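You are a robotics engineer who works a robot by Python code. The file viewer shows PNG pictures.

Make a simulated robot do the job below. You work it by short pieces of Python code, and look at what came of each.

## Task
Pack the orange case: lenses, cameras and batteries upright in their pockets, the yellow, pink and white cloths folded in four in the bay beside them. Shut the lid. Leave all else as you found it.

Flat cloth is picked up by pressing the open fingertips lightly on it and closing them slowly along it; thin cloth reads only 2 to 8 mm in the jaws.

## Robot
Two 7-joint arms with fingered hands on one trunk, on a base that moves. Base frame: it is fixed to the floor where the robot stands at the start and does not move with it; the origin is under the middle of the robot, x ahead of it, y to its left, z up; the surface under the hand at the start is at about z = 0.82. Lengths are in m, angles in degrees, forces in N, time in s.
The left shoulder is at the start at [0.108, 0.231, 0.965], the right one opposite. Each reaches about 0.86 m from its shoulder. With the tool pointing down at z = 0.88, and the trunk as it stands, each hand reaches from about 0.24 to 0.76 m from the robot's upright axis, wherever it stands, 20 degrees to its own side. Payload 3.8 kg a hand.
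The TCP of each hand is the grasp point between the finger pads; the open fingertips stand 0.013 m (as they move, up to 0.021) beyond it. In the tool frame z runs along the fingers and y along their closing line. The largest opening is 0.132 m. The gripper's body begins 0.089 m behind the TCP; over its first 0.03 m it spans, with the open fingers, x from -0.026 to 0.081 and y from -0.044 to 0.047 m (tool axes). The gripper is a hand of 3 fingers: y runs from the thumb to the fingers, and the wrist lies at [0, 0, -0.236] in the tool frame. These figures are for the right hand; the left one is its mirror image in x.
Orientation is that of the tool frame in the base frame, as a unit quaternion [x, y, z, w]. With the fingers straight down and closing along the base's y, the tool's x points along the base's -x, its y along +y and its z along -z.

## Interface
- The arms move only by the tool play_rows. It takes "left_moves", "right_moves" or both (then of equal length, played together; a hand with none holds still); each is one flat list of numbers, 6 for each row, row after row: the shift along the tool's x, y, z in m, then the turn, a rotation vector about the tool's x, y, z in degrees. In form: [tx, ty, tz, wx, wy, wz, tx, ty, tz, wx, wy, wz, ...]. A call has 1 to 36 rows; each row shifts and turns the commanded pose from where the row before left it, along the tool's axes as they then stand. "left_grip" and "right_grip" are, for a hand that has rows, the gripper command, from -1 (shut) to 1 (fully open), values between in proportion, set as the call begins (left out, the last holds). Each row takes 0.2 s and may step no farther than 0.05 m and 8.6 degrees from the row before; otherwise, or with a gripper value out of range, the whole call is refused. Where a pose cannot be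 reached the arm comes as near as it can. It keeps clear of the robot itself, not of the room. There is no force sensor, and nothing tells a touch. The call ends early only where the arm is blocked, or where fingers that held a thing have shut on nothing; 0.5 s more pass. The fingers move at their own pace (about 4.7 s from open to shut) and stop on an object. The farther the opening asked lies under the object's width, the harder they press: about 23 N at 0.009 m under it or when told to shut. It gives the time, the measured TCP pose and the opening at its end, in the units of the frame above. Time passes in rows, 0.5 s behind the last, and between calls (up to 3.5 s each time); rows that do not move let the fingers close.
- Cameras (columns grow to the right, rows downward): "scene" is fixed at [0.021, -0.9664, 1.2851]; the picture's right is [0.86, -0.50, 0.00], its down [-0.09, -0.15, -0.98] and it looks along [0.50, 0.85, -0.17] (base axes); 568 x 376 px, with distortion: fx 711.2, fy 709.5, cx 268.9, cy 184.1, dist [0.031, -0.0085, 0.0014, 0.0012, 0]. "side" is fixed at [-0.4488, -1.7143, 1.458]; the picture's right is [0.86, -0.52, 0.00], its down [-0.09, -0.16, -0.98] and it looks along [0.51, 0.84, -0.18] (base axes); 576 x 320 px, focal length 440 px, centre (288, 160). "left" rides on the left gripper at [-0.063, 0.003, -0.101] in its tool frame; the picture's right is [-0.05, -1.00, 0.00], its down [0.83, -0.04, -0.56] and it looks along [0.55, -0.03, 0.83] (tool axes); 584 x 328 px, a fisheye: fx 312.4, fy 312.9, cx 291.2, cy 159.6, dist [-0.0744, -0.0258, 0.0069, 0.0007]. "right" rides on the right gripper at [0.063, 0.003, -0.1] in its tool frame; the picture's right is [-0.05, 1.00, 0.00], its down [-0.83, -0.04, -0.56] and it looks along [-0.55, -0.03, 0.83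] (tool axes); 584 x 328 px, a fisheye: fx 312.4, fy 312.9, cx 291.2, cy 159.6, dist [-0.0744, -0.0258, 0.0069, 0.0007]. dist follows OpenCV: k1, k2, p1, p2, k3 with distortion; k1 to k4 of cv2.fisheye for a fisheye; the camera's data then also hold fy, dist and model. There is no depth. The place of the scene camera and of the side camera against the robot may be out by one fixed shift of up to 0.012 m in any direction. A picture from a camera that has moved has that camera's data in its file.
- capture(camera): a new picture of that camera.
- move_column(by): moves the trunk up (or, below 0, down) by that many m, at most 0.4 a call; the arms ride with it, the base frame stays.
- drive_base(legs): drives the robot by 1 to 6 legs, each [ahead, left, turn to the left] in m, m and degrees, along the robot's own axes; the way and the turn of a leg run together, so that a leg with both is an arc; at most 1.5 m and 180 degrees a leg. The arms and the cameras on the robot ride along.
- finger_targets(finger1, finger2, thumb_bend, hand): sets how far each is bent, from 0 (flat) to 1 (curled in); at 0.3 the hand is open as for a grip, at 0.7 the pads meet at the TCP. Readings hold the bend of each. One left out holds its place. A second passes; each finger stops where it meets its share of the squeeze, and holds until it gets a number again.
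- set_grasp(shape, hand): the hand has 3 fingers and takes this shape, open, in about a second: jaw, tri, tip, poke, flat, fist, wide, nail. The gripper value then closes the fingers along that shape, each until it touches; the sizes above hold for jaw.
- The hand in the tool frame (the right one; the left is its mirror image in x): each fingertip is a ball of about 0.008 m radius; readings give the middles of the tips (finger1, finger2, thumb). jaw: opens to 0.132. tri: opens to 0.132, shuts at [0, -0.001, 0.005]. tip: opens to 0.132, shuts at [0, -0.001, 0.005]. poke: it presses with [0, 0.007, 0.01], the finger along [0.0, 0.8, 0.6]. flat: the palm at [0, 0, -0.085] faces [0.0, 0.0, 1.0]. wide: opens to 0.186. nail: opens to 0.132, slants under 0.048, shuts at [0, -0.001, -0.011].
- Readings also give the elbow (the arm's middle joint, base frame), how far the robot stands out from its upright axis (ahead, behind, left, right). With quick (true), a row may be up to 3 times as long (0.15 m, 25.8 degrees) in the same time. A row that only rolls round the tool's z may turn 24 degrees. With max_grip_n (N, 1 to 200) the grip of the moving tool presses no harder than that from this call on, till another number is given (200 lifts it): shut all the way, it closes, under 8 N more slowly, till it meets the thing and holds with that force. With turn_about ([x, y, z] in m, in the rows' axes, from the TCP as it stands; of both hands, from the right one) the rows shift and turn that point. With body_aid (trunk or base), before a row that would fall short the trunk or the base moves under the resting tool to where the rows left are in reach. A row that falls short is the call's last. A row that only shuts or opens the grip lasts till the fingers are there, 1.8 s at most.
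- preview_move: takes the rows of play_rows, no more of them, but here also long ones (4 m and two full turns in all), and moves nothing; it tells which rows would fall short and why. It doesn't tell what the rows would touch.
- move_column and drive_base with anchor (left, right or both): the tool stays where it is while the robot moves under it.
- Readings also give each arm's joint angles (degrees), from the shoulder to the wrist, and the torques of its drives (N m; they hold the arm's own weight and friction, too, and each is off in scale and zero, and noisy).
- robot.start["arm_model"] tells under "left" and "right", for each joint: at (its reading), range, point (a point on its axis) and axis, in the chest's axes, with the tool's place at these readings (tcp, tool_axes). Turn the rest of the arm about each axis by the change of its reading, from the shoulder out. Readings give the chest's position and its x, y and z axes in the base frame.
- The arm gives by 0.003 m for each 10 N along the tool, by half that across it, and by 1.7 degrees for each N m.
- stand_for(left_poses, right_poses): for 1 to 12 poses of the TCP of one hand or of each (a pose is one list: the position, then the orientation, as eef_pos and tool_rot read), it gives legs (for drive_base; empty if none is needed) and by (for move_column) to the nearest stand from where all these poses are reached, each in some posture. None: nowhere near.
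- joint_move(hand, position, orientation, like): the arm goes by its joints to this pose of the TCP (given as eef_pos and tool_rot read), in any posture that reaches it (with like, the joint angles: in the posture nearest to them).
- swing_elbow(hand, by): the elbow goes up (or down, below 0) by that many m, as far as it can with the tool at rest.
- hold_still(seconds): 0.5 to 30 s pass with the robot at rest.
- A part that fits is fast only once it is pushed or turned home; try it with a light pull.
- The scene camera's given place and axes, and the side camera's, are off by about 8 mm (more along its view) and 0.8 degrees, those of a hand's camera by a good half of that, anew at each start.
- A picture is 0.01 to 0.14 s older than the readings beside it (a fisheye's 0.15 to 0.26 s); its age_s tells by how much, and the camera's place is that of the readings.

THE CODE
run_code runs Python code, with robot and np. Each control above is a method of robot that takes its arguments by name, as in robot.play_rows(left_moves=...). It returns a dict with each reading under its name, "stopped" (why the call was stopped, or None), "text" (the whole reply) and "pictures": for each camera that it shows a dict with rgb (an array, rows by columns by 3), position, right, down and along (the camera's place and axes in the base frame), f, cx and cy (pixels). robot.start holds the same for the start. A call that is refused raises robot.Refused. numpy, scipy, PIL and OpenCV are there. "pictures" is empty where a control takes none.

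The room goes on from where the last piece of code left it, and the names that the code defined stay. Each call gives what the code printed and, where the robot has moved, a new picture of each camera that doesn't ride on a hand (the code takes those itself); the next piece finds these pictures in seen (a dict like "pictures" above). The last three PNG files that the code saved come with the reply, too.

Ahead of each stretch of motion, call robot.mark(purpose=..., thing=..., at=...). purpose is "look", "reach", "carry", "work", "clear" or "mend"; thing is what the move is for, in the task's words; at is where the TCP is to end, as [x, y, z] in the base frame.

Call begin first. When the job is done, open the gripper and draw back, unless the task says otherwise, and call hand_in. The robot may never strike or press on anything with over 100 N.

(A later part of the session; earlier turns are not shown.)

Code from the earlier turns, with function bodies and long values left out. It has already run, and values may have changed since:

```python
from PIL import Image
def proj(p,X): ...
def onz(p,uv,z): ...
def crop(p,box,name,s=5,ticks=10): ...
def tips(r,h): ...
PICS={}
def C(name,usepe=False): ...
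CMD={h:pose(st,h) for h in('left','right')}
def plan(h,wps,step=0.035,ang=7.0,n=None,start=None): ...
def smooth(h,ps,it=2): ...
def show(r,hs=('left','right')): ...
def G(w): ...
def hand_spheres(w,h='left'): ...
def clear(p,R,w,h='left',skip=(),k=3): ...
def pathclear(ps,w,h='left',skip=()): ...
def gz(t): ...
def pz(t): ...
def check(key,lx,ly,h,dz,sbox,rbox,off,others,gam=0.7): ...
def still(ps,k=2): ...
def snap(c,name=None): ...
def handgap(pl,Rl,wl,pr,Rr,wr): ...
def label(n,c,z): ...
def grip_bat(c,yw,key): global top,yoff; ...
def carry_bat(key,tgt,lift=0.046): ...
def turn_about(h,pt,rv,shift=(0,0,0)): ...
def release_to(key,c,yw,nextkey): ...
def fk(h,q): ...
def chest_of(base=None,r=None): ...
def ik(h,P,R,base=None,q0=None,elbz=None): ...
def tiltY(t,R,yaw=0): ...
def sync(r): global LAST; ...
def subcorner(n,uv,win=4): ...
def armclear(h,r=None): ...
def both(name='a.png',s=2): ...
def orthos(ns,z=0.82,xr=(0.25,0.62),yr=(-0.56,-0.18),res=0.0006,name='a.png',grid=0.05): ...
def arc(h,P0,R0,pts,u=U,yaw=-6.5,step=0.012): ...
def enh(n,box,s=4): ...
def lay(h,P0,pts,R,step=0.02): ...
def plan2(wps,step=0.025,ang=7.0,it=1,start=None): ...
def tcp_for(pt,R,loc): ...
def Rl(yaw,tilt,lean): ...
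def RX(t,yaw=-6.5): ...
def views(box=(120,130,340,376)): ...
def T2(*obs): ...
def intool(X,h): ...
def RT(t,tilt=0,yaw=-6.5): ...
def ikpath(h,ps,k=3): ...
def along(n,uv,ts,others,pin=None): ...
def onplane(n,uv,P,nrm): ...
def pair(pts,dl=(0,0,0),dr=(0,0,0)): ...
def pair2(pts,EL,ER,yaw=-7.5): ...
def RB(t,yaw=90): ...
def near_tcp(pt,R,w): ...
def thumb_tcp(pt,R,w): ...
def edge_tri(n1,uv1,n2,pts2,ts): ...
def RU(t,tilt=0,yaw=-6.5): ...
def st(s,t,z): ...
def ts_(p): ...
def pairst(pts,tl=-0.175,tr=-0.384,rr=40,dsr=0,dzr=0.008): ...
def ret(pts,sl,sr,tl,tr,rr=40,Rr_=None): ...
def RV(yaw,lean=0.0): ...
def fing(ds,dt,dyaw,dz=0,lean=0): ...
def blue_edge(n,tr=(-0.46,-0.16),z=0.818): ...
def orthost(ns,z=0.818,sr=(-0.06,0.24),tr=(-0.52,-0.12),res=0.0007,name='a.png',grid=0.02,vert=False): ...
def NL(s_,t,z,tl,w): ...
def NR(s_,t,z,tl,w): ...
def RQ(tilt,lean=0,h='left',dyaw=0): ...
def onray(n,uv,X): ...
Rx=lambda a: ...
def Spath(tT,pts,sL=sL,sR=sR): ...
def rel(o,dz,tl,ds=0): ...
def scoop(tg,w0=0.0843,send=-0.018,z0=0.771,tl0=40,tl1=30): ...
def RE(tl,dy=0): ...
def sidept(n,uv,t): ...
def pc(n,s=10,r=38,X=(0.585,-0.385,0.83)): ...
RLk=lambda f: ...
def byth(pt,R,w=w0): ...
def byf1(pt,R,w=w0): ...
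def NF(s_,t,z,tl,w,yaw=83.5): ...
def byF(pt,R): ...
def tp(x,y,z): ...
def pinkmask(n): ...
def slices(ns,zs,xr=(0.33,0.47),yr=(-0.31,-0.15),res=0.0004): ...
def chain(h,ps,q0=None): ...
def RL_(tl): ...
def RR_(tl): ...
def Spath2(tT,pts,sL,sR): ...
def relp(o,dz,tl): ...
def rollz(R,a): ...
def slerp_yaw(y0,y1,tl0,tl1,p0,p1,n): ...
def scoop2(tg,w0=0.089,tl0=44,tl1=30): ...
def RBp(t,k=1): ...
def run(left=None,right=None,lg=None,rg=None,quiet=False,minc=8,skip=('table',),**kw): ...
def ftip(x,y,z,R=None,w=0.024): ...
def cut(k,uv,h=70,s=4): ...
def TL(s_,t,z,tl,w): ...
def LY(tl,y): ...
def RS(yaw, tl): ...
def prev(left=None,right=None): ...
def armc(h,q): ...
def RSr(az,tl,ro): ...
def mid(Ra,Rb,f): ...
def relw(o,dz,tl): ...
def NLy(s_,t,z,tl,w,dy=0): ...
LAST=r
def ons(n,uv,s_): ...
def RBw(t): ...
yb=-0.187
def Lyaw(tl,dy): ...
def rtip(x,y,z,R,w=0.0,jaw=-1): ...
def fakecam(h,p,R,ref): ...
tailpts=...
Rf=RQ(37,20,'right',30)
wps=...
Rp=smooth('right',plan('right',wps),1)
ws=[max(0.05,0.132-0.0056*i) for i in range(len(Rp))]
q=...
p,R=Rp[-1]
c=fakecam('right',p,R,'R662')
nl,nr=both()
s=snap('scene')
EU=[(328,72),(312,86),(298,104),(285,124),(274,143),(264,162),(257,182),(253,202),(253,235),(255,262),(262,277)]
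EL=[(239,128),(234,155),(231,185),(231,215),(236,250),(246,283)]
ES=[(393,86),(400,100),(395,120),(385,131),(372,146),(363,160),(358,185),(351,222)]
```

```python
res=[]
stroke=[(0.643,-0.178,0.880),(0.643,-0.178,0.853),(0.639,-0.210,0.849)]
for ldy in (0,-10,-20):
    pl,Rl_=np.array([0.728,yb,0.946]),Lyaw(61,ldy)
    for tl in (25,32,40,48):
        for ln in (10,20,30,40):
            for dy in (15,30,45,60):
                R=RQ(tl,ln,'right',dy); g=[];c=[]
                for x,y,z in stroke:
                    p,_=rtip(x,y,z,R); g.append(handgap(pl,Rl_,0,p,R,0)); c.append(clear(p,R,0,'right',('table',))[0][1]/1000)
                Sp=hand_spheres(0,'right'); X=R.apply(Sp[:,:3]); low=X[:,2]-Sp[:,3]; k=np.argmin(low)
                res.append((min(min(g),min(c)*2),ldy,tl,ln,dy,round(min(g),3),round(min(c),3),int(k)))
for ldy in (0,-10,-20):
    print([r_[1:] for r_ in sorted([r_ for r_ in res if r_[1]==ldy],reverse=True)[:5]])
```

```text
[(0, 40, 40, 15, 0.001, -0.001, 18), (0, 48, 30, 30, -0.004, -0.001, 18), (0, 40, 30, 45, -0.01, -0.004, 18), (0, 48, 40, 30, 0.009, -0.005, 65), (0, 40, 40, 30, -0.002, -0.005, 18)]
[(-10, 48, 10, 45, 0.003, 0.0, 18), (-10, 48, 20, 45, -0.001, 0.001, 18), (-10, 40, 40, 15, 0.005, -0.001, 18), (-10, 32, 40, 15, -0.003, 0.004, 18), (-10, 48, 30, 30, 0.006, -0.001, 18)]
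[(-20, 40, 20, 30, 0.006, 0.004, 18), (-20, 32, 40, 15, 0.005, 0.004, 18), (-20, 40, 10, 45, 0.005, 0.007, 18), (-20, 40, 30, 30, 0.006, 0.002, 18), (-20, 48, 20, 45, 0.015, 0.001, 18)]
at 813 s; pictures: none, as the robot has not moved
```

```python
def lowpose(x,y,z,R,w=0.0):
    """pose with the lowest fingertip's centre at x,y,z"""
    T=np.array([[0.012,w/2+0.006,0.006],[-0.012,w/2+0.006,0.006],[0,-w/2-0.006,0.004]]); k=np.argmin(R.apply(T)[:,2])
    return np.array([x,y,z])-R.apply(T[k]),k,np.sort(R.apply(T)[:,2])-R.apply(T)[k,2]
res=[]
stroke=[(0.643,-0.188,0.872),(0.643,-0.188,0.851),(0.640,-0.219,0.847)]
for ldy in (0,-12,-24):
    pl,Rl_=np.array([0.728,yb,0.946]),Lyaw(61,ldy)
    for tl in (30,38,46,54):
        for ln in (0,10,20,30):
            for dy in (30,50,70,90,105):
                R=RQ(tl,ln,'right',dy); g=[];c=[]
                for x,y,z in stroke:
                    p,k,_=lowpose(x,y,z,R); g.append(handgap(pl,Rl_,0,p,R,0)); c.append(clear(p,R,0,'right')[0][1]/1000)
                res.append((min(min(g),min(c)*1.5),ldy,tl,ln,dy,round(min(g),3),round(min(c),3),int(k)))
for ldy in (0,-12,-24):
    print([r_[1:] for r_ in sorted([r_ for r_ in res if r_[1]==ldy],reverse=True)[:5]])
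```

```text
[(0, 54, 30, 50, 0.007, 0.006, 0), (0, 54, 0, 70, 0.011, 0.004, 0), (0, 54, 20, 50, 0.007, 0.003, 0), (0, 46, 10, 50, 0.001, 0.002, 0), (0, 46, 0, 70, 0.0, 0.01, 0)]
[(-12, 54, 10, 70, 0.02, 0.012, 0), (-12, 54, 0, 90, 0.017, 0.013, 0), (-12, 46, 0, 70, 0.016, 0.01, 0), (-12, 54, 30, 50, 0.024, 0.006, 0), (-12, 46, 20, 50, 0.01, 0.009, 0)]
[(-24, 46, 10, 70, 0.024, 0.015, 0), (-24, 38, 0, 70, 0.02, 0.016, 0), (-24, 54, 0, 90, 0.022, 0.013, 0), (-24, 54, 10, 70, 0.026, 0.012, 0), (-24, 46, 0, 90, 0.017, 0.016, 0)]
at 813 s; pictures: none, as the robot has not moved
```

```python
from scipy.interpolate import LinearNDInterpolator
SP=np.array([[0.611,-0.245,0.83],[0.617,-0.201,0.830],[0.632,-0.2076,0.8334],[0.651,-0.212,0.84],[0.667,-0.216,0.8465],[0.6815,-0.2195,0.854],[0.693,-0.222,0.86],[0.642,-0.2475,0.836],[0.668,-0.253,0.847],[0.70,-0.256,0.862],[0.72,-0.256,0.885],[0.72,-0.225,0.89],[0.651,-0.1226,0.8667],[0.669,-0.128,0.875],[0.695,-0.127,0.898],[0.662,-0.1756,0.871],[0.62,-0.115,0.85],[0.61,-0.16,0.84],[0.70,-0.18,0.88],[0.715,-0.13,0.92]])
surf=LinearNDInterpolator(SP[:,:2],SP[:,2])
pl,Rl_=np.array([0.730,yb,0.946]),Lyaw(61,-18)
for tl,ln,dy in [(54,0,90),(54,0,80),(52,-5,80),(50,0,80)]:
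    R=RQ(tl,ln,'right',dy); print(tl,ln,dy,lowpose(0,0,0,R)[1:],R.apply([0,0,1]).round(2))
    for x,y,z in [(0.640,-0.186,0.875),(0.640,-0.186,0.851),(0.637,-0.217,0.847)]:
        p,k,_=lowpose(x,y,z,R); Sp=hand_spheres(0,'right'); X=p+R.apply(Sp[:,:3]); h_=X[:,2]-Sp[:,3]-surf(X[:,:2]); 
        print('   gap',round(handgap(pl,Rl_,0,p,R,0),3),clear(p,R,0,'right')[:2],'over cloth: f1,f2,th',[np.round(np.nanmin(np.r_[h_[a:a+6],1]),3) for a in (0,18,36)],[np.round(np.nanmin(np.r_[h_[a+6:a+18],1]),3) for a in (0,18,36)],ik('right',p,R))
```

```text
54 0 90 (np.int64(0), array([0.    , 0.0109, 0.0194])) [ 0.09  0.8  -0.59]
   gap 0.018 [('wallF', 31.8), ('wallR', 36.0)] over cloth: f1,f2,th [np.float64(0.031), np.float64(0.018), np.float64(0.015)] [np.float64(0.058), np.float64(0.045), np.float64(0.029)] (array([ 110.,    9.,  -62.,   11.,  127.,  -58., -170.]), 40.1, array([ 0.266, -0.431,  1.06 ]))
   gap 0.033 [('wallF', 15.3), ('wallR', 22.8)] over cloth: f1,f2,th [np.float64(0.007), np.float64(-0.006), np.float64(-0.009)] [np.float64(0.034), np.float64(0.021), np.float64(0.005)] (array([ 108.,    9.,  -66.,   11.,  132.,  -56., -172.]), 42.2, array([ 0.265, -0.43 ,  1.048]))
   gap 0.058 [('wallF', 10.9), ('wallR', 14.0)] over cloth: f1,f2,th [np.float64(0.02), np.float64(0.005), np.float64(0.01)] [np.float64(0.037), np.float64(0.018), np.float64(0.013)] (array([ 106.,   10.,  -41.,   11.,  106.,  -61., -172.]), 37.5, array([ 0.267, -0.446,  1.046]))
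54 0 80 (np.int64(0), array([0.    , 0.0091, 0.0191])) [ 0.09  0.8  -0.59]
   gap 0.024 [('wallF', 34.3), ('wallR', 35.4)] over cloth: f1,f2,th [np.float64(0.028), np.float64(0.018), np.float64(0.014)] [np.float64(0.057), np.float64(0.046), np.float64(0.026)] (array([ 110.,    9.,  -68.,   11.,  134.,  -57., -161.]), 41.3, array([ 0.266, -0.431,  1.06 ]))
   gap 0.038 [('wallF', 18.5), ('wallR', 21.8)] over cloth: f1,f2,th [np.float64(0.004), np.float64(-0.006), np.float64(-0.01)] [np.float64(0.033), np.float64(0.022), np.float64(0.002)] (array([ 108.,    9.,  -67.,   11.,  133.,  -56., -162.]), 43.4, array([ 0.265, -0.431,  1.048]))
   gap 0.056 [('wallR', 13.1), ('wallF', 14.3)] over cloth: f1,f2,th [np.float64(0.019), np.float64(0.006), np.float64(0.007)] [np.float64(0.039), np.float64(0.021), np.float64(0.009)] (array([ 107.,   11.,  -66.,   11.,  132.,  -59., -164.]), 38.6, array([ 0.267, -0.446,  1.046]))
52 -5 80 (np.int64(0), array([0.    , 0.0077, 0.0182])) [ 0.04  0.79 -0.61]
   gap 0.024 [('wallF', 36.8), ('wallR', 38.6)] over cloth: f1,f2,th [np.float64(0.026), np.float64(0.018), np.float64(0.011)] [np.float64(0.056), np.float64(0.048), np.float64(0.023)] (array([ 111.,    9.,  -66.,   11.,  130.,  -59., -155.]), 49.5, array([ 0.267, -0.43 ,  1.062]))
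   gap 0.039 [('wallF', 22.0), ('wallR', 23.4)] over cloth: f1,f2,th [np.float64(0.002), np.float64(-0.006), np.float64(-0.013)] [np.float64(0.032), np.float64(0.024), np.float64(-0.001)] (array([ 109.,    9.,  -70.,   11.,  135.,  -57., -157.]), 51.5, array([ 0.265, -0.43 ,  1.051]))
   gap 0.055 [('wallR', 10.6), ('wallF', 17.8)] over cloth: f1,f2,th [np.float64(0.017), np.float64(0.006), np.float64(0.005)] [np.float64(0.04), np.float64(0.023), np.float64(0.006)] (array([ 108.,   11.,  -73.,   11.,  138.,  -60., -159.]), 46.7, array([ 0.267, -0.445,  1.049]))
50 0 80 (np.int64(0), array([0.    , 0.0087, 0.0181])) [ 0.09  0.76 -0.64]
   gap 0.021 [('wallF', 35.0), ('wallR', 40.8)] over cloth: f1,f2,th [np.float64(0.026), np.float64(0.018), np.float64(0.013)] [np.float64(0.056), np.float64(0.047), np.float64(0.026)] (array([ 111.,    9.,  -67.,   11.,  129.,  -58., -158.]), 42.4, array([ 0.266, -0.426,  1.066]))
   gap 0.03 [('wallF', 19.6), ('wallR', 24.4)] over cloth: f1,f2,th [np.float64(0.002), np.float64(-0.006), np.float64(-0.011)] [np.float64(0.032), np.float64(0.023), np.float64(0.002)] (array([ 109.,    8.,  -66.,   11.,  127.,  -56., -159.]), 44.3, array([ 0.265, -0.426,  1.054]))
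   gap 0.056 [('wallF', 15.3), ('wallR', 16.2)] over cloth: f1,f2,th [np.float64(0.017), np.float64(0.006), np.float64(0.007)] [np.float64(0.039), np.float64(0.022), np.float64(0.009)] (array([ 108.,   11.,  -66.,   11.,  128.,  -59., -161.]), 39.2, array([ 0.267, -0.441,  1.052]))
at 813 s; pictures: none, as the robot has not moved
```

```python
cp,CA=chest_of(); _,_,pt,_=fk('right',LAST['right_joint angles']); Psh=(pt@CA.T+cp); print(Psh.round(3))
sh=Psh[1]
def reachd(p,R): return np.linalg.norm(p+R.apply([0,0,-0.236])-sh)
print(reachd(*CMD['right']))
res=[]
for ldy in (-12,-22,-30):
    pl,Rl_=np.array([0.730,yb,0.946]),Lyaw(61,ldy)
    for x0,z0,z1 in ((0.642,0.852,0.848),(0.655,0.859,0.854)):
      stroke=[(x0,-0.186,z0+0.018),(x0,-0.186,z0),(x0-0.003,-0.217,z1)]
      for tl in (34,40,46,52):
        for ln in (15,22,30,38):
            for dy in (20,35,50,65):
                R=RQ(tl,ln,'right',dy); g=[];c=[];rd=[]
                for x,y,z in stroke:
                    p,k,_=lowpose(x,y,z,R); g.append(handgap(pl,Rl_,0,p,R,0)); c.append(clear(p,R,0,'right')[0][1]/1000); rd.append(reachd(p,R))
                if max(rd)<0.585: res.append((min(min(g),min(c)*1.6),ldy,x0,tl,ln,dy,round(min(g),3),round(min(c),3),int(k),round(float(max(rd)),3)))
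for ldy in (-12,-22,-30):
    for r_ in sorted([r_ for r_ in res if r_[1]==ldy],reverse=True)[:5]: print(r_[1:])
```

```text
[[-0.069 -0.428  1.083]
 [-0.05  -0.493  1.095]
 [ 0.038 -0.531  1.08 ]
 [ 0.256 -0.592  1.051]
 [ 0.346 -0.551  1.056]
 [ 0.498 -0.419  1.079]
 [ 0.517 -0.388  1.038]]
0.5528252088405491
at 813 s; pictures: none, as the robot has not moved
```

```python
for n,uvs in [('L601',[(178,60),(267,6),(297,78)]),('L604',[(174,62),(260,6),(291,78)])]:
    for uv in uvs: X=onz(C(n),[uv],0.0)[0]; print(n,uv,X.round(3),ts_(X))
X=onz(C('L607'),[(207,18)],0.08)[0]; print('chest bottom corner',X.round(3))
print([ (k,PICS[k]['r']['robot x, y, heading']) for k in list(PICS)[::25] if 'r' in PICS[k] and 'robot x, y, heading' in PICS[k]['r']])
print(robot.start['stands out'] if 'stands out' in robot.start else robot.start.keys())
Image.fromarray(np.vstack([crop(PICS[k],(0,0,584,328),None,2) for k in ('L624','L591')])).save('a.png')
```

```text
L601 (178, 60) [ 0.505 -0.265  0.   ] [ 0.2014 -0.206   0.    ]
L601 (267, 6) [0.388 0.05  0.   ] [0.05   0.0938 0.    ]
L601 (297, 78) [0.69  0.161 0.   ] [0.3375 0.2382 0.    ]
L604 (174, 62) [ 0.506 -0.265  0.   ] [ 0.2028 -0.2061  0.    ]
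L604 (260, 6) [ 0.386  0.044 -0.   ] [ 0.0484  0.0871 -0.    ]
L604 (291, 78) [0.691 0.157 0.   ] [0.3387 0.2337 0.    ]
chest bottom corner [ 0.366 -0.577  0.08 ]
[('S22', [0.0011, -0.0005, -0.0]), ('L47', [0.0011, -0.0005, -0.0]), ('S72', [0.0012, -0.0005, -0.0]), ('L97', [0.0011, -0.0005, -0.0]), ('R122', [-0.0767, -0.2493, -7.8]), ('R147', [-0.0767, -0.2493, -7.8]), ('R172', [-0.0768, -0.2493, -7.8]), ('L197', [-0.0768, -0.2493, -7.8]), ('D222', [-0.0768, -0.2493, -7.8]), ('R247', [-0.0767, -0.2493, -7.8]), ('R272', [-0.0768, -0.2493, -7.8]), ('R297', [-0.0768, -0.2493, -7.8]), ('L322', [-0.1494, -0.2435, -7.7]), ('L347', [-0.1494, -0.2435, -7.7]), ('L372', [-0.1494, -0.2435, -7.7]), ('R397', [-0.1494, -0.2435, -7.7]), ('S422', [-0.1091, -0.2448, -8.0]), ('S447', [-0.1091, -0.2448, -8.0]), ('L472', [-0.1091, -0.2449, -8.0]), ('S497', [-0.1091, -0.2449, -8.0]), ('D522', [-0.1091, -0.2448, -8.0]), ('L546', [-0.1091, -0.2449, -8.0]), ('S571', [-0.1091, -0.2449, -8.0]), ('S596', [-0.1091, -0.2448, -8.0]), ('D621', [-0.19, -0.2332, -7.7]), ('D646', [-0.0972, -0.2487, -7.8])]
[0.5, 0.3, 0.46, 0.49]
at 813 s; pictures: a.png
```

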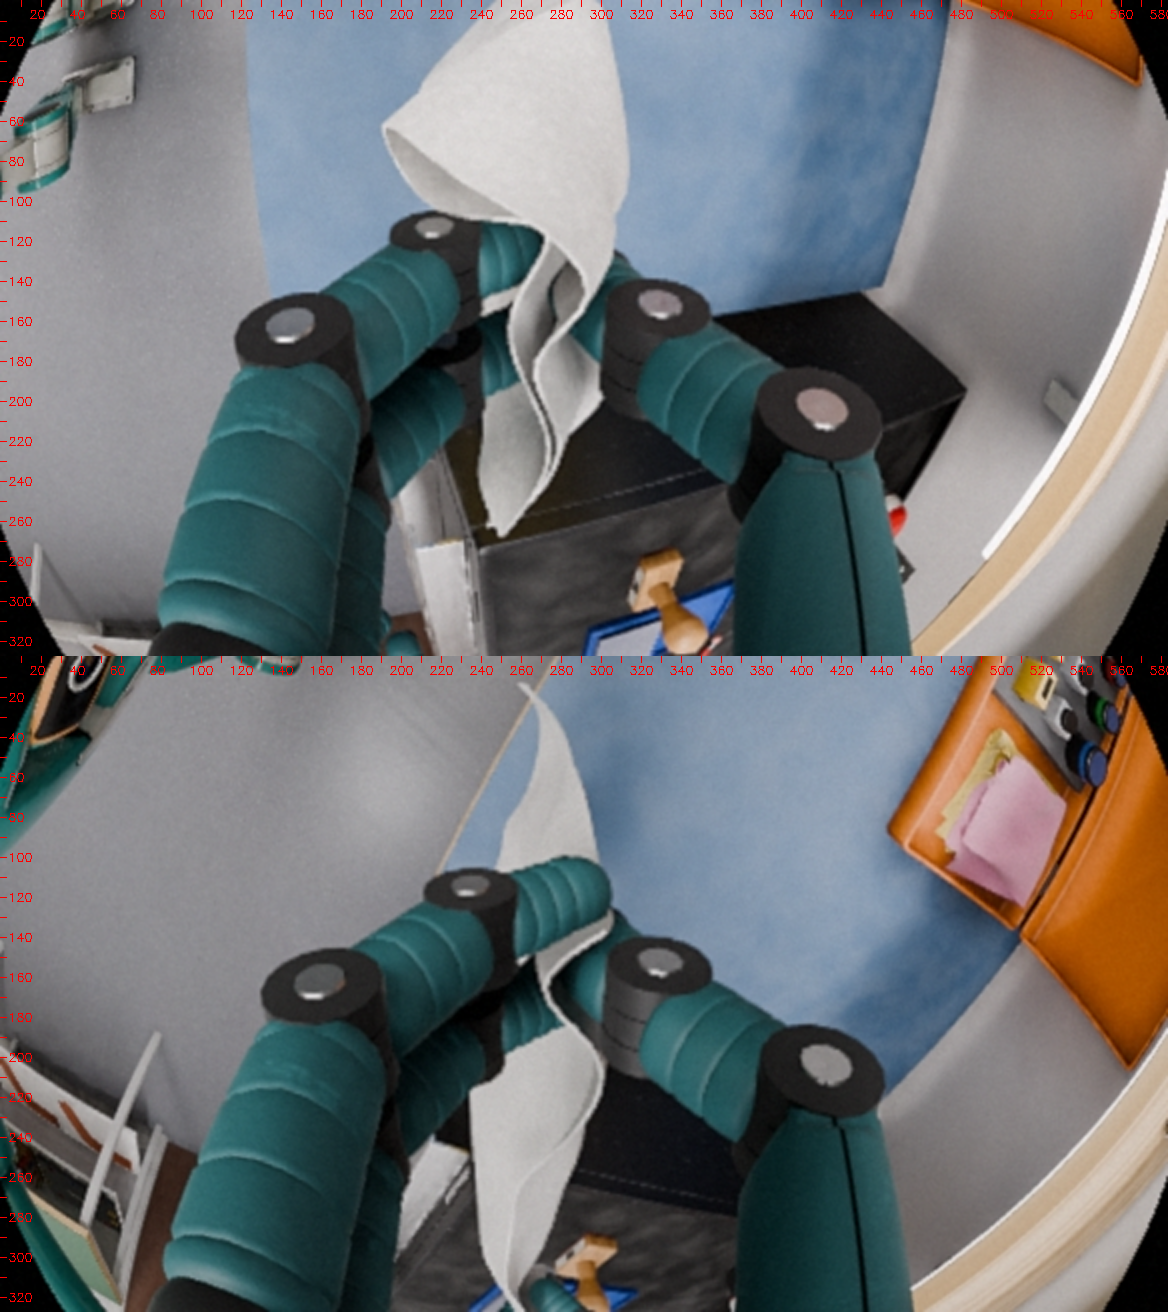

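```python
keep=dict(CMD)
r=robot.drive_base(legs=[[0.08,0,0]],anchor='both'); sync(r); show(r)
print((CMD['left'][0]-keep['left'][0]).round(4),(CMD['right'][0]-keep['right'][0]).round(4),armclear('right'),armclear('left'))
nl,nr=both()
pl,Rl_=np.array([0.730,yb,0.946]),Lyaw(61,-18)
for tl,ln,dy in [(54,0,80),(54,5,80),(52,8,75)]:
    R=RQ(tl,ln,'right',dy)
    for x,y,z in [(0.641,-0.186,0.875),(0.641,-0.186,0.851),(0.638,-0.217,0.847)]:
        p,k,_=lowpose(x,y,z,R); q,e,el=ik('right',p,R)
        print(tl,ln,dy,'gap',round(handgap(pl,Rl_,0,p,R,0),3),clear(p,R,0,'right')[:2],q,e,el,armc('right',q))
```

```text
left pos [ 0.7286 -0.1866  0.9458] err mm [0. 0. 0.] deg 0.0 w 0.0 bend [0.71, 0.71, 0.7] elb [0.3898, 0.0501, 1.1951] q [127.7, 56.4, -112.8, 97.3, 34.7, -56.5, -72.8]
right pos [ 0.5786 -0.2847  0.9022] err mm [0. 0. 0.] deg 0.0 w 0.0597 bend [0.52, 0.52, 0.52] elb [0.3138, -0.652, 1.0509] q [97.5, 45.2, -61.1, 90.9, 82.9, -55.2, -63.0]
t 815.1 stopped None chest [0.0156, -0.2643, 1.0912] base [-0.022, -0.2593, -7.8]
[ 0.0006  0.0004 -0.0002] [0.0006 0.0003 0.0002] {'chest': 0.044, 'shelf': 0.03, 'stamp': 0.07} {'shelf': 0.048}
pic L667
pic R668
54 0 80 gap 0.024 [('wallF', 35.0), ('wallR', 35.3)] [ 104.   14.  -50.   28.  112.  -65. -150.] 0.0 [ 0.347 -0.479  1.038] {'chest': 0.062, 'shelf': 0.063}
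54 0 80 gap 0.038 [('wallF', 19.3), ('wallR', 21.8)] [ 103.   12.  -51.   24.  114.  -64. -154.] 0.0 [ 0.345 -0.469  1.032] {'chest': 0.064, 'shelf': 0.083}
54 0 80 gap 0.056 [('wallR', 13.1), ('wallF', 15.0)] [ 101.   19.  -56.   33.  119.  -63. -152.] 0.0 [ 0.345 -0.51   1.024] {'chest': 0.032, 'shelf': 0.083}
54 5 80 gap 0.021 [('wallF', 32.9), ('wallR', 34.7)] [ 101.   18.  -51.   40.  108.  -60. -147.] 0.0 [ 0.346 -0.505  1.026] {'chest': 0.036, 'shelf': 0.063}
54 5 80 gap 0.034 [('wallF', 16.0), ('wallR', 21.4)] [ 100.   17.  -55.   37.  113.  -57. -151.] 0.0 [ 0.344 -0.501  1.02 ] {'chest': 0.033, 'shelf': 0.089}
54 5 80 gap 0.056 [('wallF', 11.5), ('wallR', 17.0)] [  98.   22.  -57.   43.  115.  -57. -150.] 0.0 [ 0.342 -0.533  1.016] {'chest': 0.012, 'shelf': 0.094}
52 8 75 gap 0.021 [('wallF', 33.2), ('wallR', 36.2)] [ 101.   19.  -54.   44.  106.  -57. -139.] 0.0 [ 0.346 -0.513  1.028] {'chest': 0.033, 'shelf': 0.062}
52 8 75 gap 0.031 [('wallF', 16.5), ('wallR', 21.2)] [ 100.   18.  -55.   42.  108.  -55. -142.] 0.0 [ 0.344 -0.509  1.018] {'chest': 0.03, 'shelf': 0.079}
52 8 75 gap 0.056 [('wallF', 11.9), ('wallR', 16.7)] [  98.   24.  -59.   47.  113.  -54. -143.] 0.0 [ 0.342 -0.542  1.018] {'chest': 0.009, 'shelf': 0.09}
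at 815 s; pictures: scene, side, a.png
```

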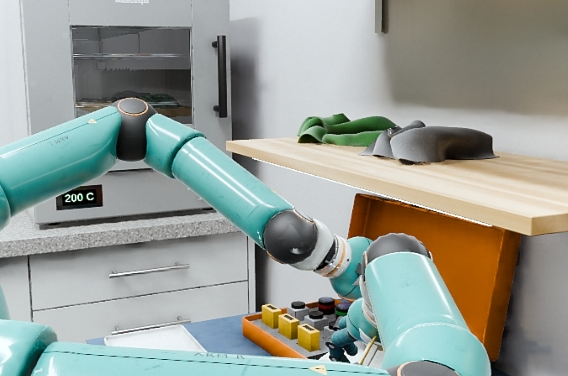

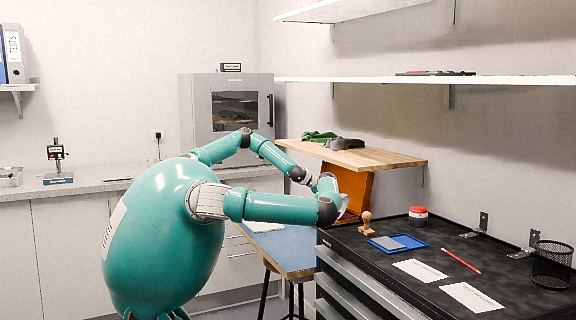

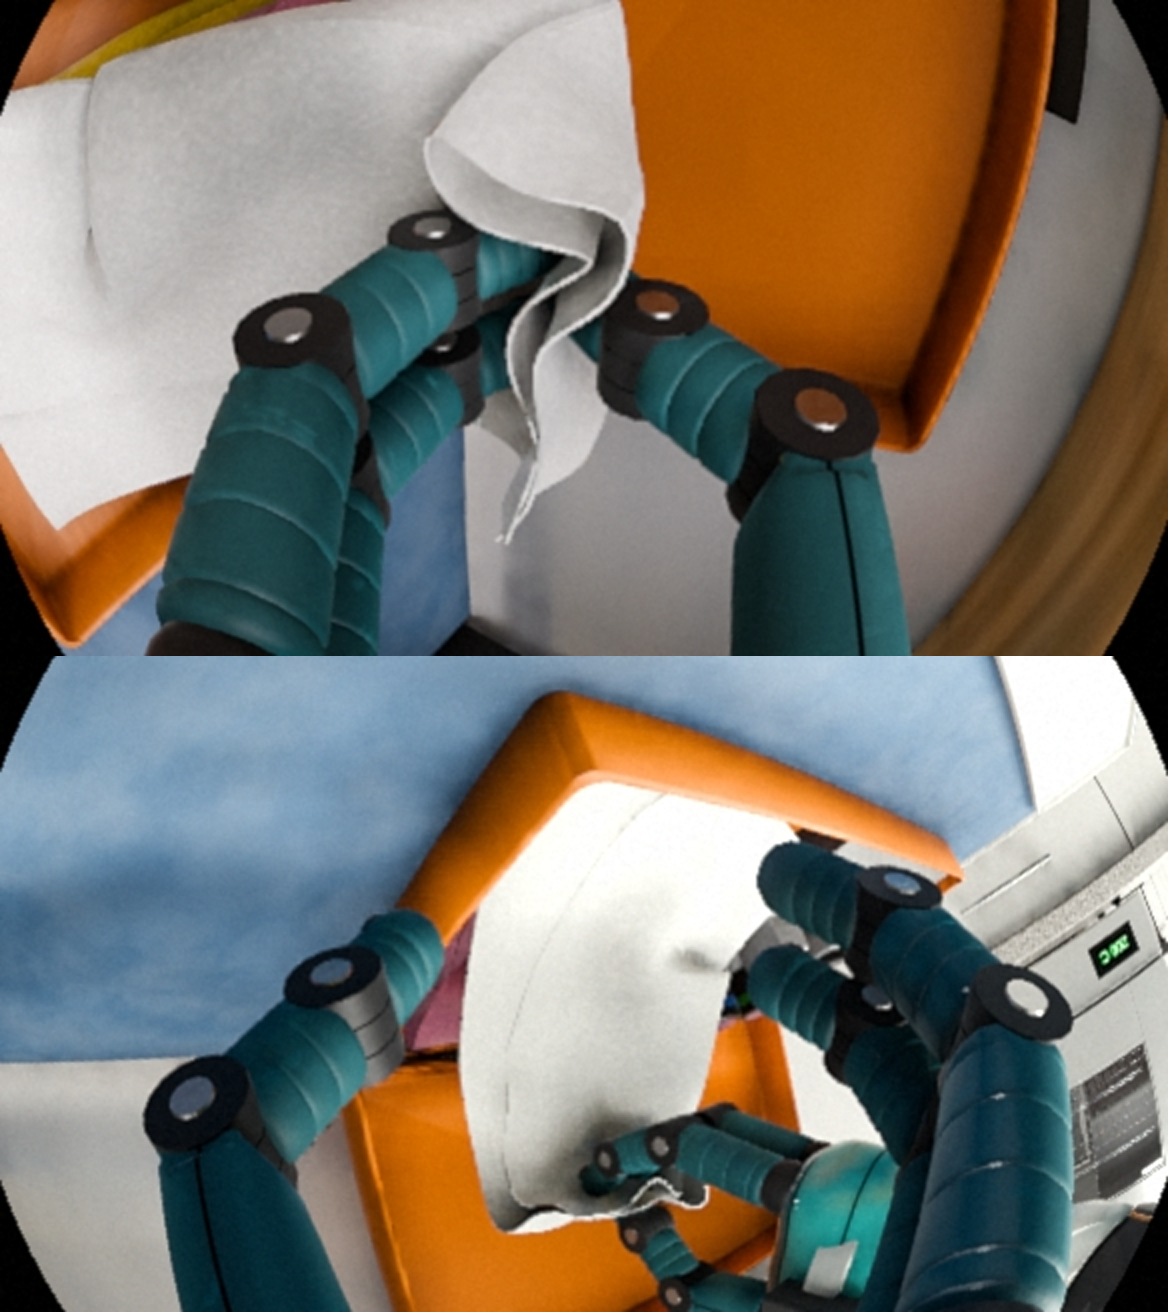

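```python
Rk=RQ(51,1,'right',78)
pl,Rl_=np.array([0.730,yb,0.946]),Lyaw(61,-19)
p1=lowpose(0.612,-0.245,0.886,RQ(45,9,'right',55))[0]
p2=lowpose(0.641,-0.188,0.877,Rk)[0]
Rp=smooth('right',plan('right',[(p1,RQ(45,9,'right',55),0.012),(p2,Rk,0.012)],ang=6),1)
Lp=plan('left',[(pl,Rl_)],n=6)
Lp=Lp+[Lp[-1]]*(len(Rp)-len(Lp))
print(len(Rp),len(Lp),pathclear(Lp,0,'left'))
q=None
for i,((p,R),(a,A_)) in enumerate(zip(Rp,Lp)):
    w_=max(0,0.06-0.0056*i); q,e,el=ik('right',p,R,q0=q)
    Sp=hand_spheres(w_,'right'); X=p+R.apply(Sp[:,:3]); h_=np.nanmin(np.r_[X[:,2]-Sp[:,3]-surf(X[:,:2]),1])
    print(i,'gap',round(handgap(a,A_,0,p,R,w_),3),'cloth',round(h_,3),clear(p,R,w_,'right')[:2],q.astype(int).tolist(),el,armc('right',q))
print(prev(Lp,Rp)[:80])
```

```text
11 11 [('shelf', 45.7), ('items', 70.9), ('wallB', 86.0), ('lidbot', 86.0)]
0 gap 0.063 cloth 1.0 [('shelf', 26.8), ('wallR', 35.0)] [97, 43, -60, 87, 86, -55, -71] [ 0.318 -0.642  1.046] {'chest': 0.037, 'shelf': 0.026, 'stamp': 0.069}
1 gap 0.063 cloth 1.0 [('shelf', 24.9), ('wallR', 27.6)] [97, 41, -59, 82, 89, -55, -80] [ 0.322 -0.63   1.041] {'chest': 0.033, 'shelf': 0.023, 'stamp': 0.068}
2 gap 0.061 cloth 1.0 [('wallR', 23.2), ('shelf', 26.6)] [97, 38, -58, 77, 93, -56, -89] [ 0.327 -0.617  1.036] {'chest': 0.027, 'shelf': 0.027, 'stamp': 0.072}
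3 gap 0.058 cloth 1.0 [('wallR', 22.4), ('shelf', 30.2)] [98, 35, -57, 71, 96, -58, -98] [ 0.332 -0.602  1.034] {'chest': 0.025, 'shelf': 0.026, 'stamp': 0.077}
4 gap 0.055 cloth 1.0 [('wallR', 24.7), ('wallF', 28.8)] [98, 32, -55, 64, 99, -60, -106] [ 0.336 -0.585  1.032] {'chest': 0.021, 'shelf': 0.032, 'stamp': 0.082}
5 gap 0.052 cloth 0.04 [('wallF', 28.3), ('wallR', 30.2)] [98, 29, -54, 60, 100, -60, -112] [ 0.339 -0.571  1.03 ] {'chest': 0.016, 'shelf': 0.04, 'stamp': 0.09}
6 gap 0.045 cloth 0.039 [('wallF', 29.0), ('wallR', 35.4)] [99, 27, -53, 56, 101, -61, -118] [ 0.342 -0.557  1.028] {'chest': 0.018, 'shelf': 0.038, 'stamp': 0.095}
7 gap 0.038 cloth 0.037 [('wallF', 31.3), ('wallR', 40.2)] [100, 24, -52, 51, 102, -62, -123] [ 0.344 -0.542  1.028] {'chest': 0.022, 'shelf': 0.04}
8 gap 0.032 cloth 0.033 [('wallF', 33.4), ('wallR', 44.8)] [101, 21, -51, 46, 103, -63, -130] [ 0.346 -0.524  1.03 ] {'chest': 0.03, 'shelf': 0.043}
9 gap 0.027 cloth 0.024 [('wallF', 35.1), ('wallR', 49.5)] [102, 18, -50, 39, 104, -64, -137] [ 0.347 -0.504  1.033] {'chest': 0.041, 'shelf': 0.052}
10 gap 0.023 cloth 0.015 [('wallF', 36.5), ('wallR', 42.0)] [104, 14, -48, 30, 106, -66, -145] [ 0.348 -0.479  1.041] {'chest': 0.062, 'shelf': 0.056}
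every row is in reach
left fingertips at the last pose, as now bent (base frame)
at 815 s; pictures: scene, side
```

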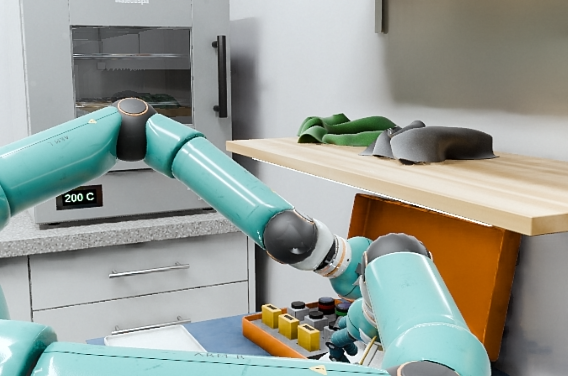

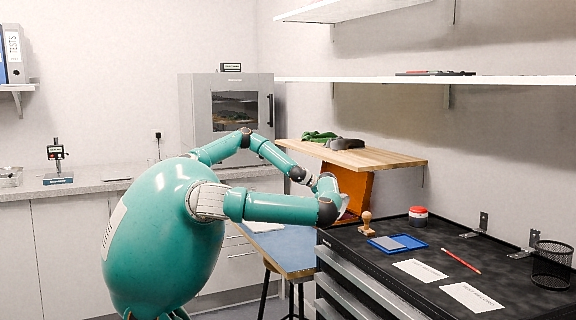

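```python
r=robot.swing_elbow(hand='right',by=0.04); LAST=r; show(r,('right',)); print(armclear('right'))
q=None; mins=[]
for p,R in Rp:
    q,e,el=ik('right',p,R,q0=q); c=armc('right',q); mins.append((c.get('chest',.1),c.get('shelf',.1),e))
print(mins)
t_=prev(Lp,Rp); print(t_[:60]); assert t_.startswith('every row') and min(m[0] for m in mins)>0.03 and min(m[1] for m in mins)>0.018
r=run(left=still(Lp,1),right=still(Rp,1),rg=-1,lg=-1)
print(armclear('right'),armclear('left'),tips(LAST,'right').round(4))
nl,nr=both(); Image.fromarray(enh(nr,(150,0,450,250),4)).save('c.png')
```

```text
right pos [ 0.5785 -0.2844  0.902 ] err mm [-0.1  0.3 -0.2] deg 0.2 w 0.0597 bend [0.52, 0.52, 0.52] elb [0.317, -0.654, 1.096] q [106.6, 48.6, -74.9, 91.3, 90.6, -45.8, -62.0]
t 816.3 stopped None chest [0.0159, -0.2644, 1.0902] base [-0.0219, -0.2593, -7.8]
{'chest': 0.085, 'shelf': 0.03, 'stamp': 0.078}
[(0.073, 0.029, 0.0), (0.065, 0.025, 0.0), (0.055, 0.028, 0.0), (0.05, 0.027, 0.0), (0.045, 0.028, 0.0), (0.04, 0.034, 0.0), (0.035, 0.04, 0.0), (0.033, 0.045, 0.0), (0.039, 0.041, 0.0), (0.049, 0.046, 0.0), (0.066, 0.054, 0.0)]
every row is in reach
left fingertips at the last pose, as n
left pos [ 0.7294 -0.1873  0.9457] err mm [-0.6 -0.3 -0.3] deg 0.1 w 0.0 bend [0.71, 0.71, 0.7] elb [0.3731, 0.097, 1.193] q [126.6, 65.3, -113.9, 98.3, 27.7, -33.7, -82.2]
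right pos [ 0.6496 -0.1867  0.8897] err mm [0.3 0.3 0.6] deg 0.3 w 0.0 bend [0.72, 0.72, 0.7] elb [0.3489, -0.4808, 1.0479] q [106.0, 15.1, -55.9, 30.2, 114.0, -63.9, -145.7]
t 819.4 stopped None chest [0.0159, -0.2644, 1.0902] base [-0.0219, -0.2593, -7.8]
{'chest': 0.066, 'shelf': 0.052} {'shelf': 0.044} [[ 0.6431 -0.1903  0.879 ]
 [ 0.6491 -0.1755  0.8966]
 [ 0.6506 -0.1854  0.8885]]
pic L669
pic R670
at 819 s; pictures: scene, side, a.png, c.png
```

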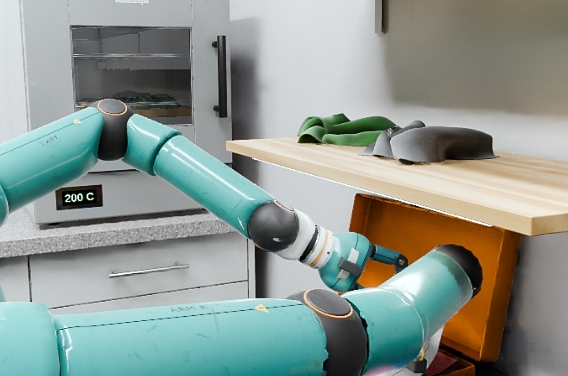

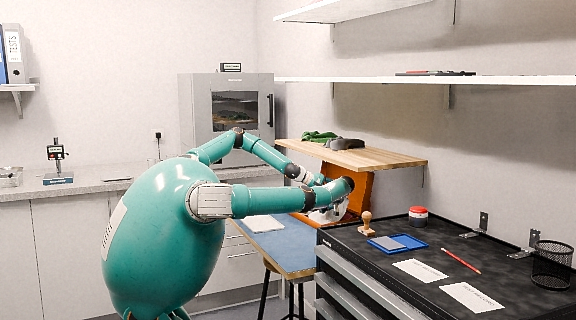

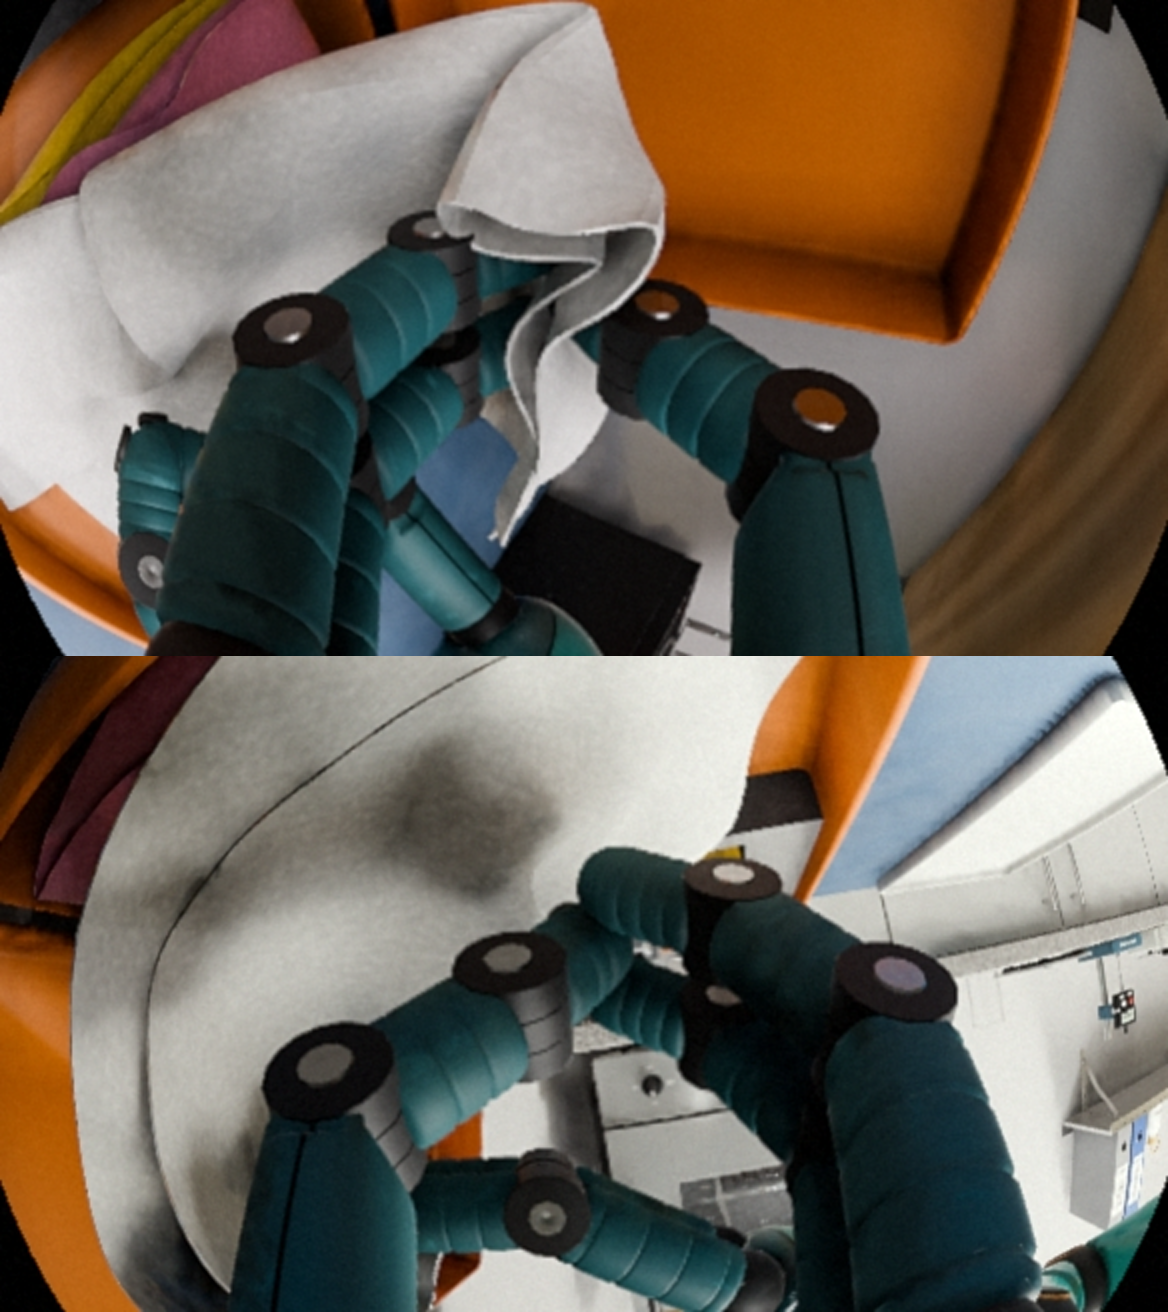

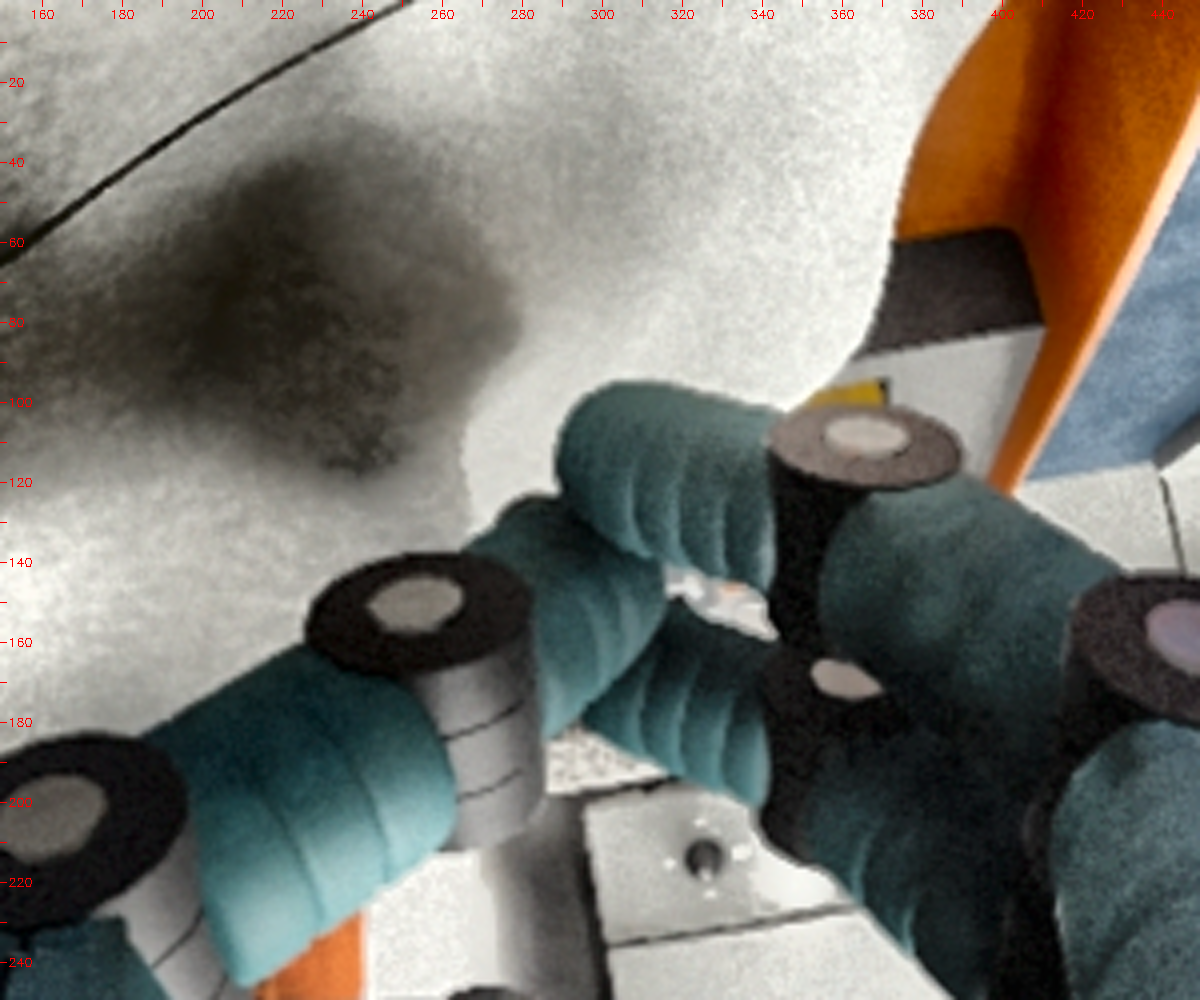

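```python
Image.fromarray(enh('L669',(0,60,140,300),5)).save('a.png')
for uv in [(6,255),(28,242),(58,270),(0,112),(40,95)]: print(uv,[onz(C('L669'),[uv],z)[0].round(3).tolist() for z in (0.826,0.835,0.85)])
for uv in [(250,2),(200,27),(150,66),(110,105),(82,145)]: print('edge',uv,[onz(C('R670'),[uv],z)[0].round(3).tolist() for z in (0.835,0.845,0.855)])
for uv in [(108,2),(85,35),(55,80),(40,130)]: print('lower',uv,[onz(C('R670'),[uv],z)[0].round(3).tolist() for z in (0.835,0.845,0.855)])
for uv in [(395,2),(377,40),(372,70),(363,90)]: print('tail',uv,[onz(C('R670'),[uv],z)[0].round(3).tolist() for z in (0.828,0.84,0.85)])
```

```text
(6, 255) [[0.592, -0.186, 0.826], [0.596, -0.181, 0.835], [0.603, -0.173, 0.85]]
(28, 242) [[0.613, -0.198, 0.826], [0.616, -0.193, 0.835], [0.621, -0.184, 0.85]]
(58, 270) [[0.609, -0.234, 0.826], [0.612, -0.226, 0.835], [0.617, -0.214, 0.85]]
(0, 112) [[0.657, -0.129, 0.826], [0.658, -0.128, 0.835], [0.659, -0.125, 0.85]]
(40, 95) [[0.684, -0.145, 0.826], [0.683, -0.142, 0.835], [0.682, -0.138, 0.85]]
edge (250, 2) [[0.654, -0.205, 0.835], [0.65, -0.218, 0.845], [0.646, -0.232, 0.855]]
edge (200, 27) [[0.678, -0.202, 0.835], [0.671, -0.216, 0.845], [0.663, -0.229, 0.855]]
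edge (150, 66) [[0.715, -0.19, 0.835], [0.703, -0.205, 0.845], [0.69, -0.221, 0.855]]
edge (110, 105) [[0.768, -0.172, 0.835], [0.748, -0.19, 0.845], [0.727, -0.208, 0.855]]
edge (82, 145) [[0.863, -0.13, 0.835], [0.829, -0.154, 0.845], [0.795, -0.178, 0.855]]
lower (108, 2) [[0.692, -0.244, 0.835], [0.683, -0.252, 0.845], [0.673, -0.259, 0.855]]
lower (85, 35) [[0.713, -0.237, 0.835], [0.701, -0.246, 0.845], [0.688, -0.254, 0.855]]
lower (55, 80) [[0.755, -0.227, 0.835], [0.737, -0.237, 0.845], [0.718, -0.247, 0.855]]
lower (40, 130) [[0.836, -0.197, 0.835], [0.806, -0.211, 0.845], [0.776, -0.226, 0.855]]
tail (395, 2) [[0.595, -0.166, 0.828], [0.6, -0.187, 0.84], [0.604, -0.204, 0.85]]
tail (377, 40) [[0.606, -0.124, 0.828], [0.609, -0.151, 0.84], [0.611, -0.173, 0.85]]
tail (372, 70) [[0.611, -0.069, 0.828], [0.613, -0.105, 0.84], [0.615, -0.135, 0.85]]
tail (363, 90) [[0.621, -0.018, 0.828], [0.622, -0.062, 0.84], [0.622, -0.098, 0.85]]
at 819 s; pictures: a.png
```

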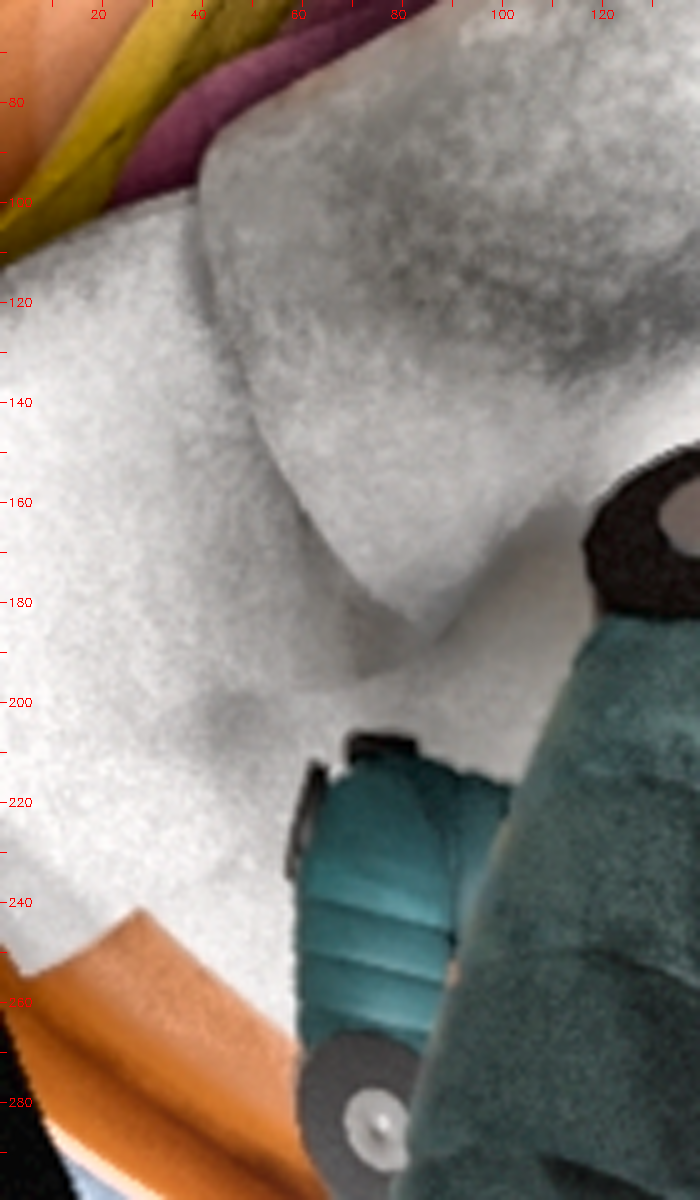

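```python
pts=[(0.639,-0.188,0.862),(0.638,-0.188,0.849),(0.641,-0.220,0.8455)]
Rp=plan('right',[(lowpose(*pts[0],Rk)[0],Rk,0.009),(lowpose(*pts[1],Rk)[0],Rk,0.005),(lowpose(*pts[2],Rk)[0],Rk,0.0055)])
print(len(Rp),pathclear(Rp,0,'right'))
q=None
for p,R in Rp[::2]+[Rp[-1]]:
    q,e,el=ik('right',p,R,q0=q); print(e,el,armc('right',q))
t_=prev(right=Rp); print(t_[:60]); assert t_.startswith('every row')
robot.mark(purpose='mend',thing='white cloth: line up the inner layer',at=list(map(float,Rp[-1][0])))
r=run(right=still(Rp,1))
print(armclear('right'),tips(LAST,'right').round(4))
nl,nr=both(); Image.fromarray(enh(nl,(0,60,160,328),4)).save('c.png')
```

```text
11 [('wallR', 11.9), ('wallF', 16.5), ('table', 20.4), ('shelf', 64.9)]
0.0 [ 0.349 -0.483  1.043] {'chest': 0.061, 'shelf': 0.06}
0.0 [ 0.348 -0.483  1.037] {'chest': 0.057, 'shelf': 0.069}
0.0 [ 0.347 -0.481  1.032] {'chest': 0.055, 'shelf': 0.081}
0.0 [ 0.347 -0.49   1.031] {'chest': 0.049, 'shelf': 0.076}
0.0 [ 0.347 -0.498  1.029] {'chest': 0.041, 'shelf': 0.081}
0.0 [ 0.347 -0.505  1.028] {'chest': 0.038, 'shelf': 0.078}
0.0 [ 0.347 -0.505  1.028] {'chest': 0.038, 'shelf': 0.078}
every row is in reach
right fingertips at the last pose, as 
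right pos [ 0.6504 -0.2192  0.8574] err mm [ 1.1 -0.2 -0.2] deg 0.2 w 0.0 bend [0.71, 0.71, 0.71] elb [0.346, -0.5039, 1.027] q [101.4, 17.9, -54.2, 32.4, 112.8, -64.0, -148.7]
t 822.1 stopped None chest [0.016, -0.2643, 1.0902] base [-0.0219, -0.2593, -7.8]
{'chest': 0.036, 'shelf': 0.081} [[ 0.6421 -0.2221  0.8463]
 [ 0.6495 -0.2078  0.8646]
 [ 0.6537 -0.2182  0.8553]]
pic L671
pic R672
at 822 s; pictures: scene, side, a.png, c.png
```

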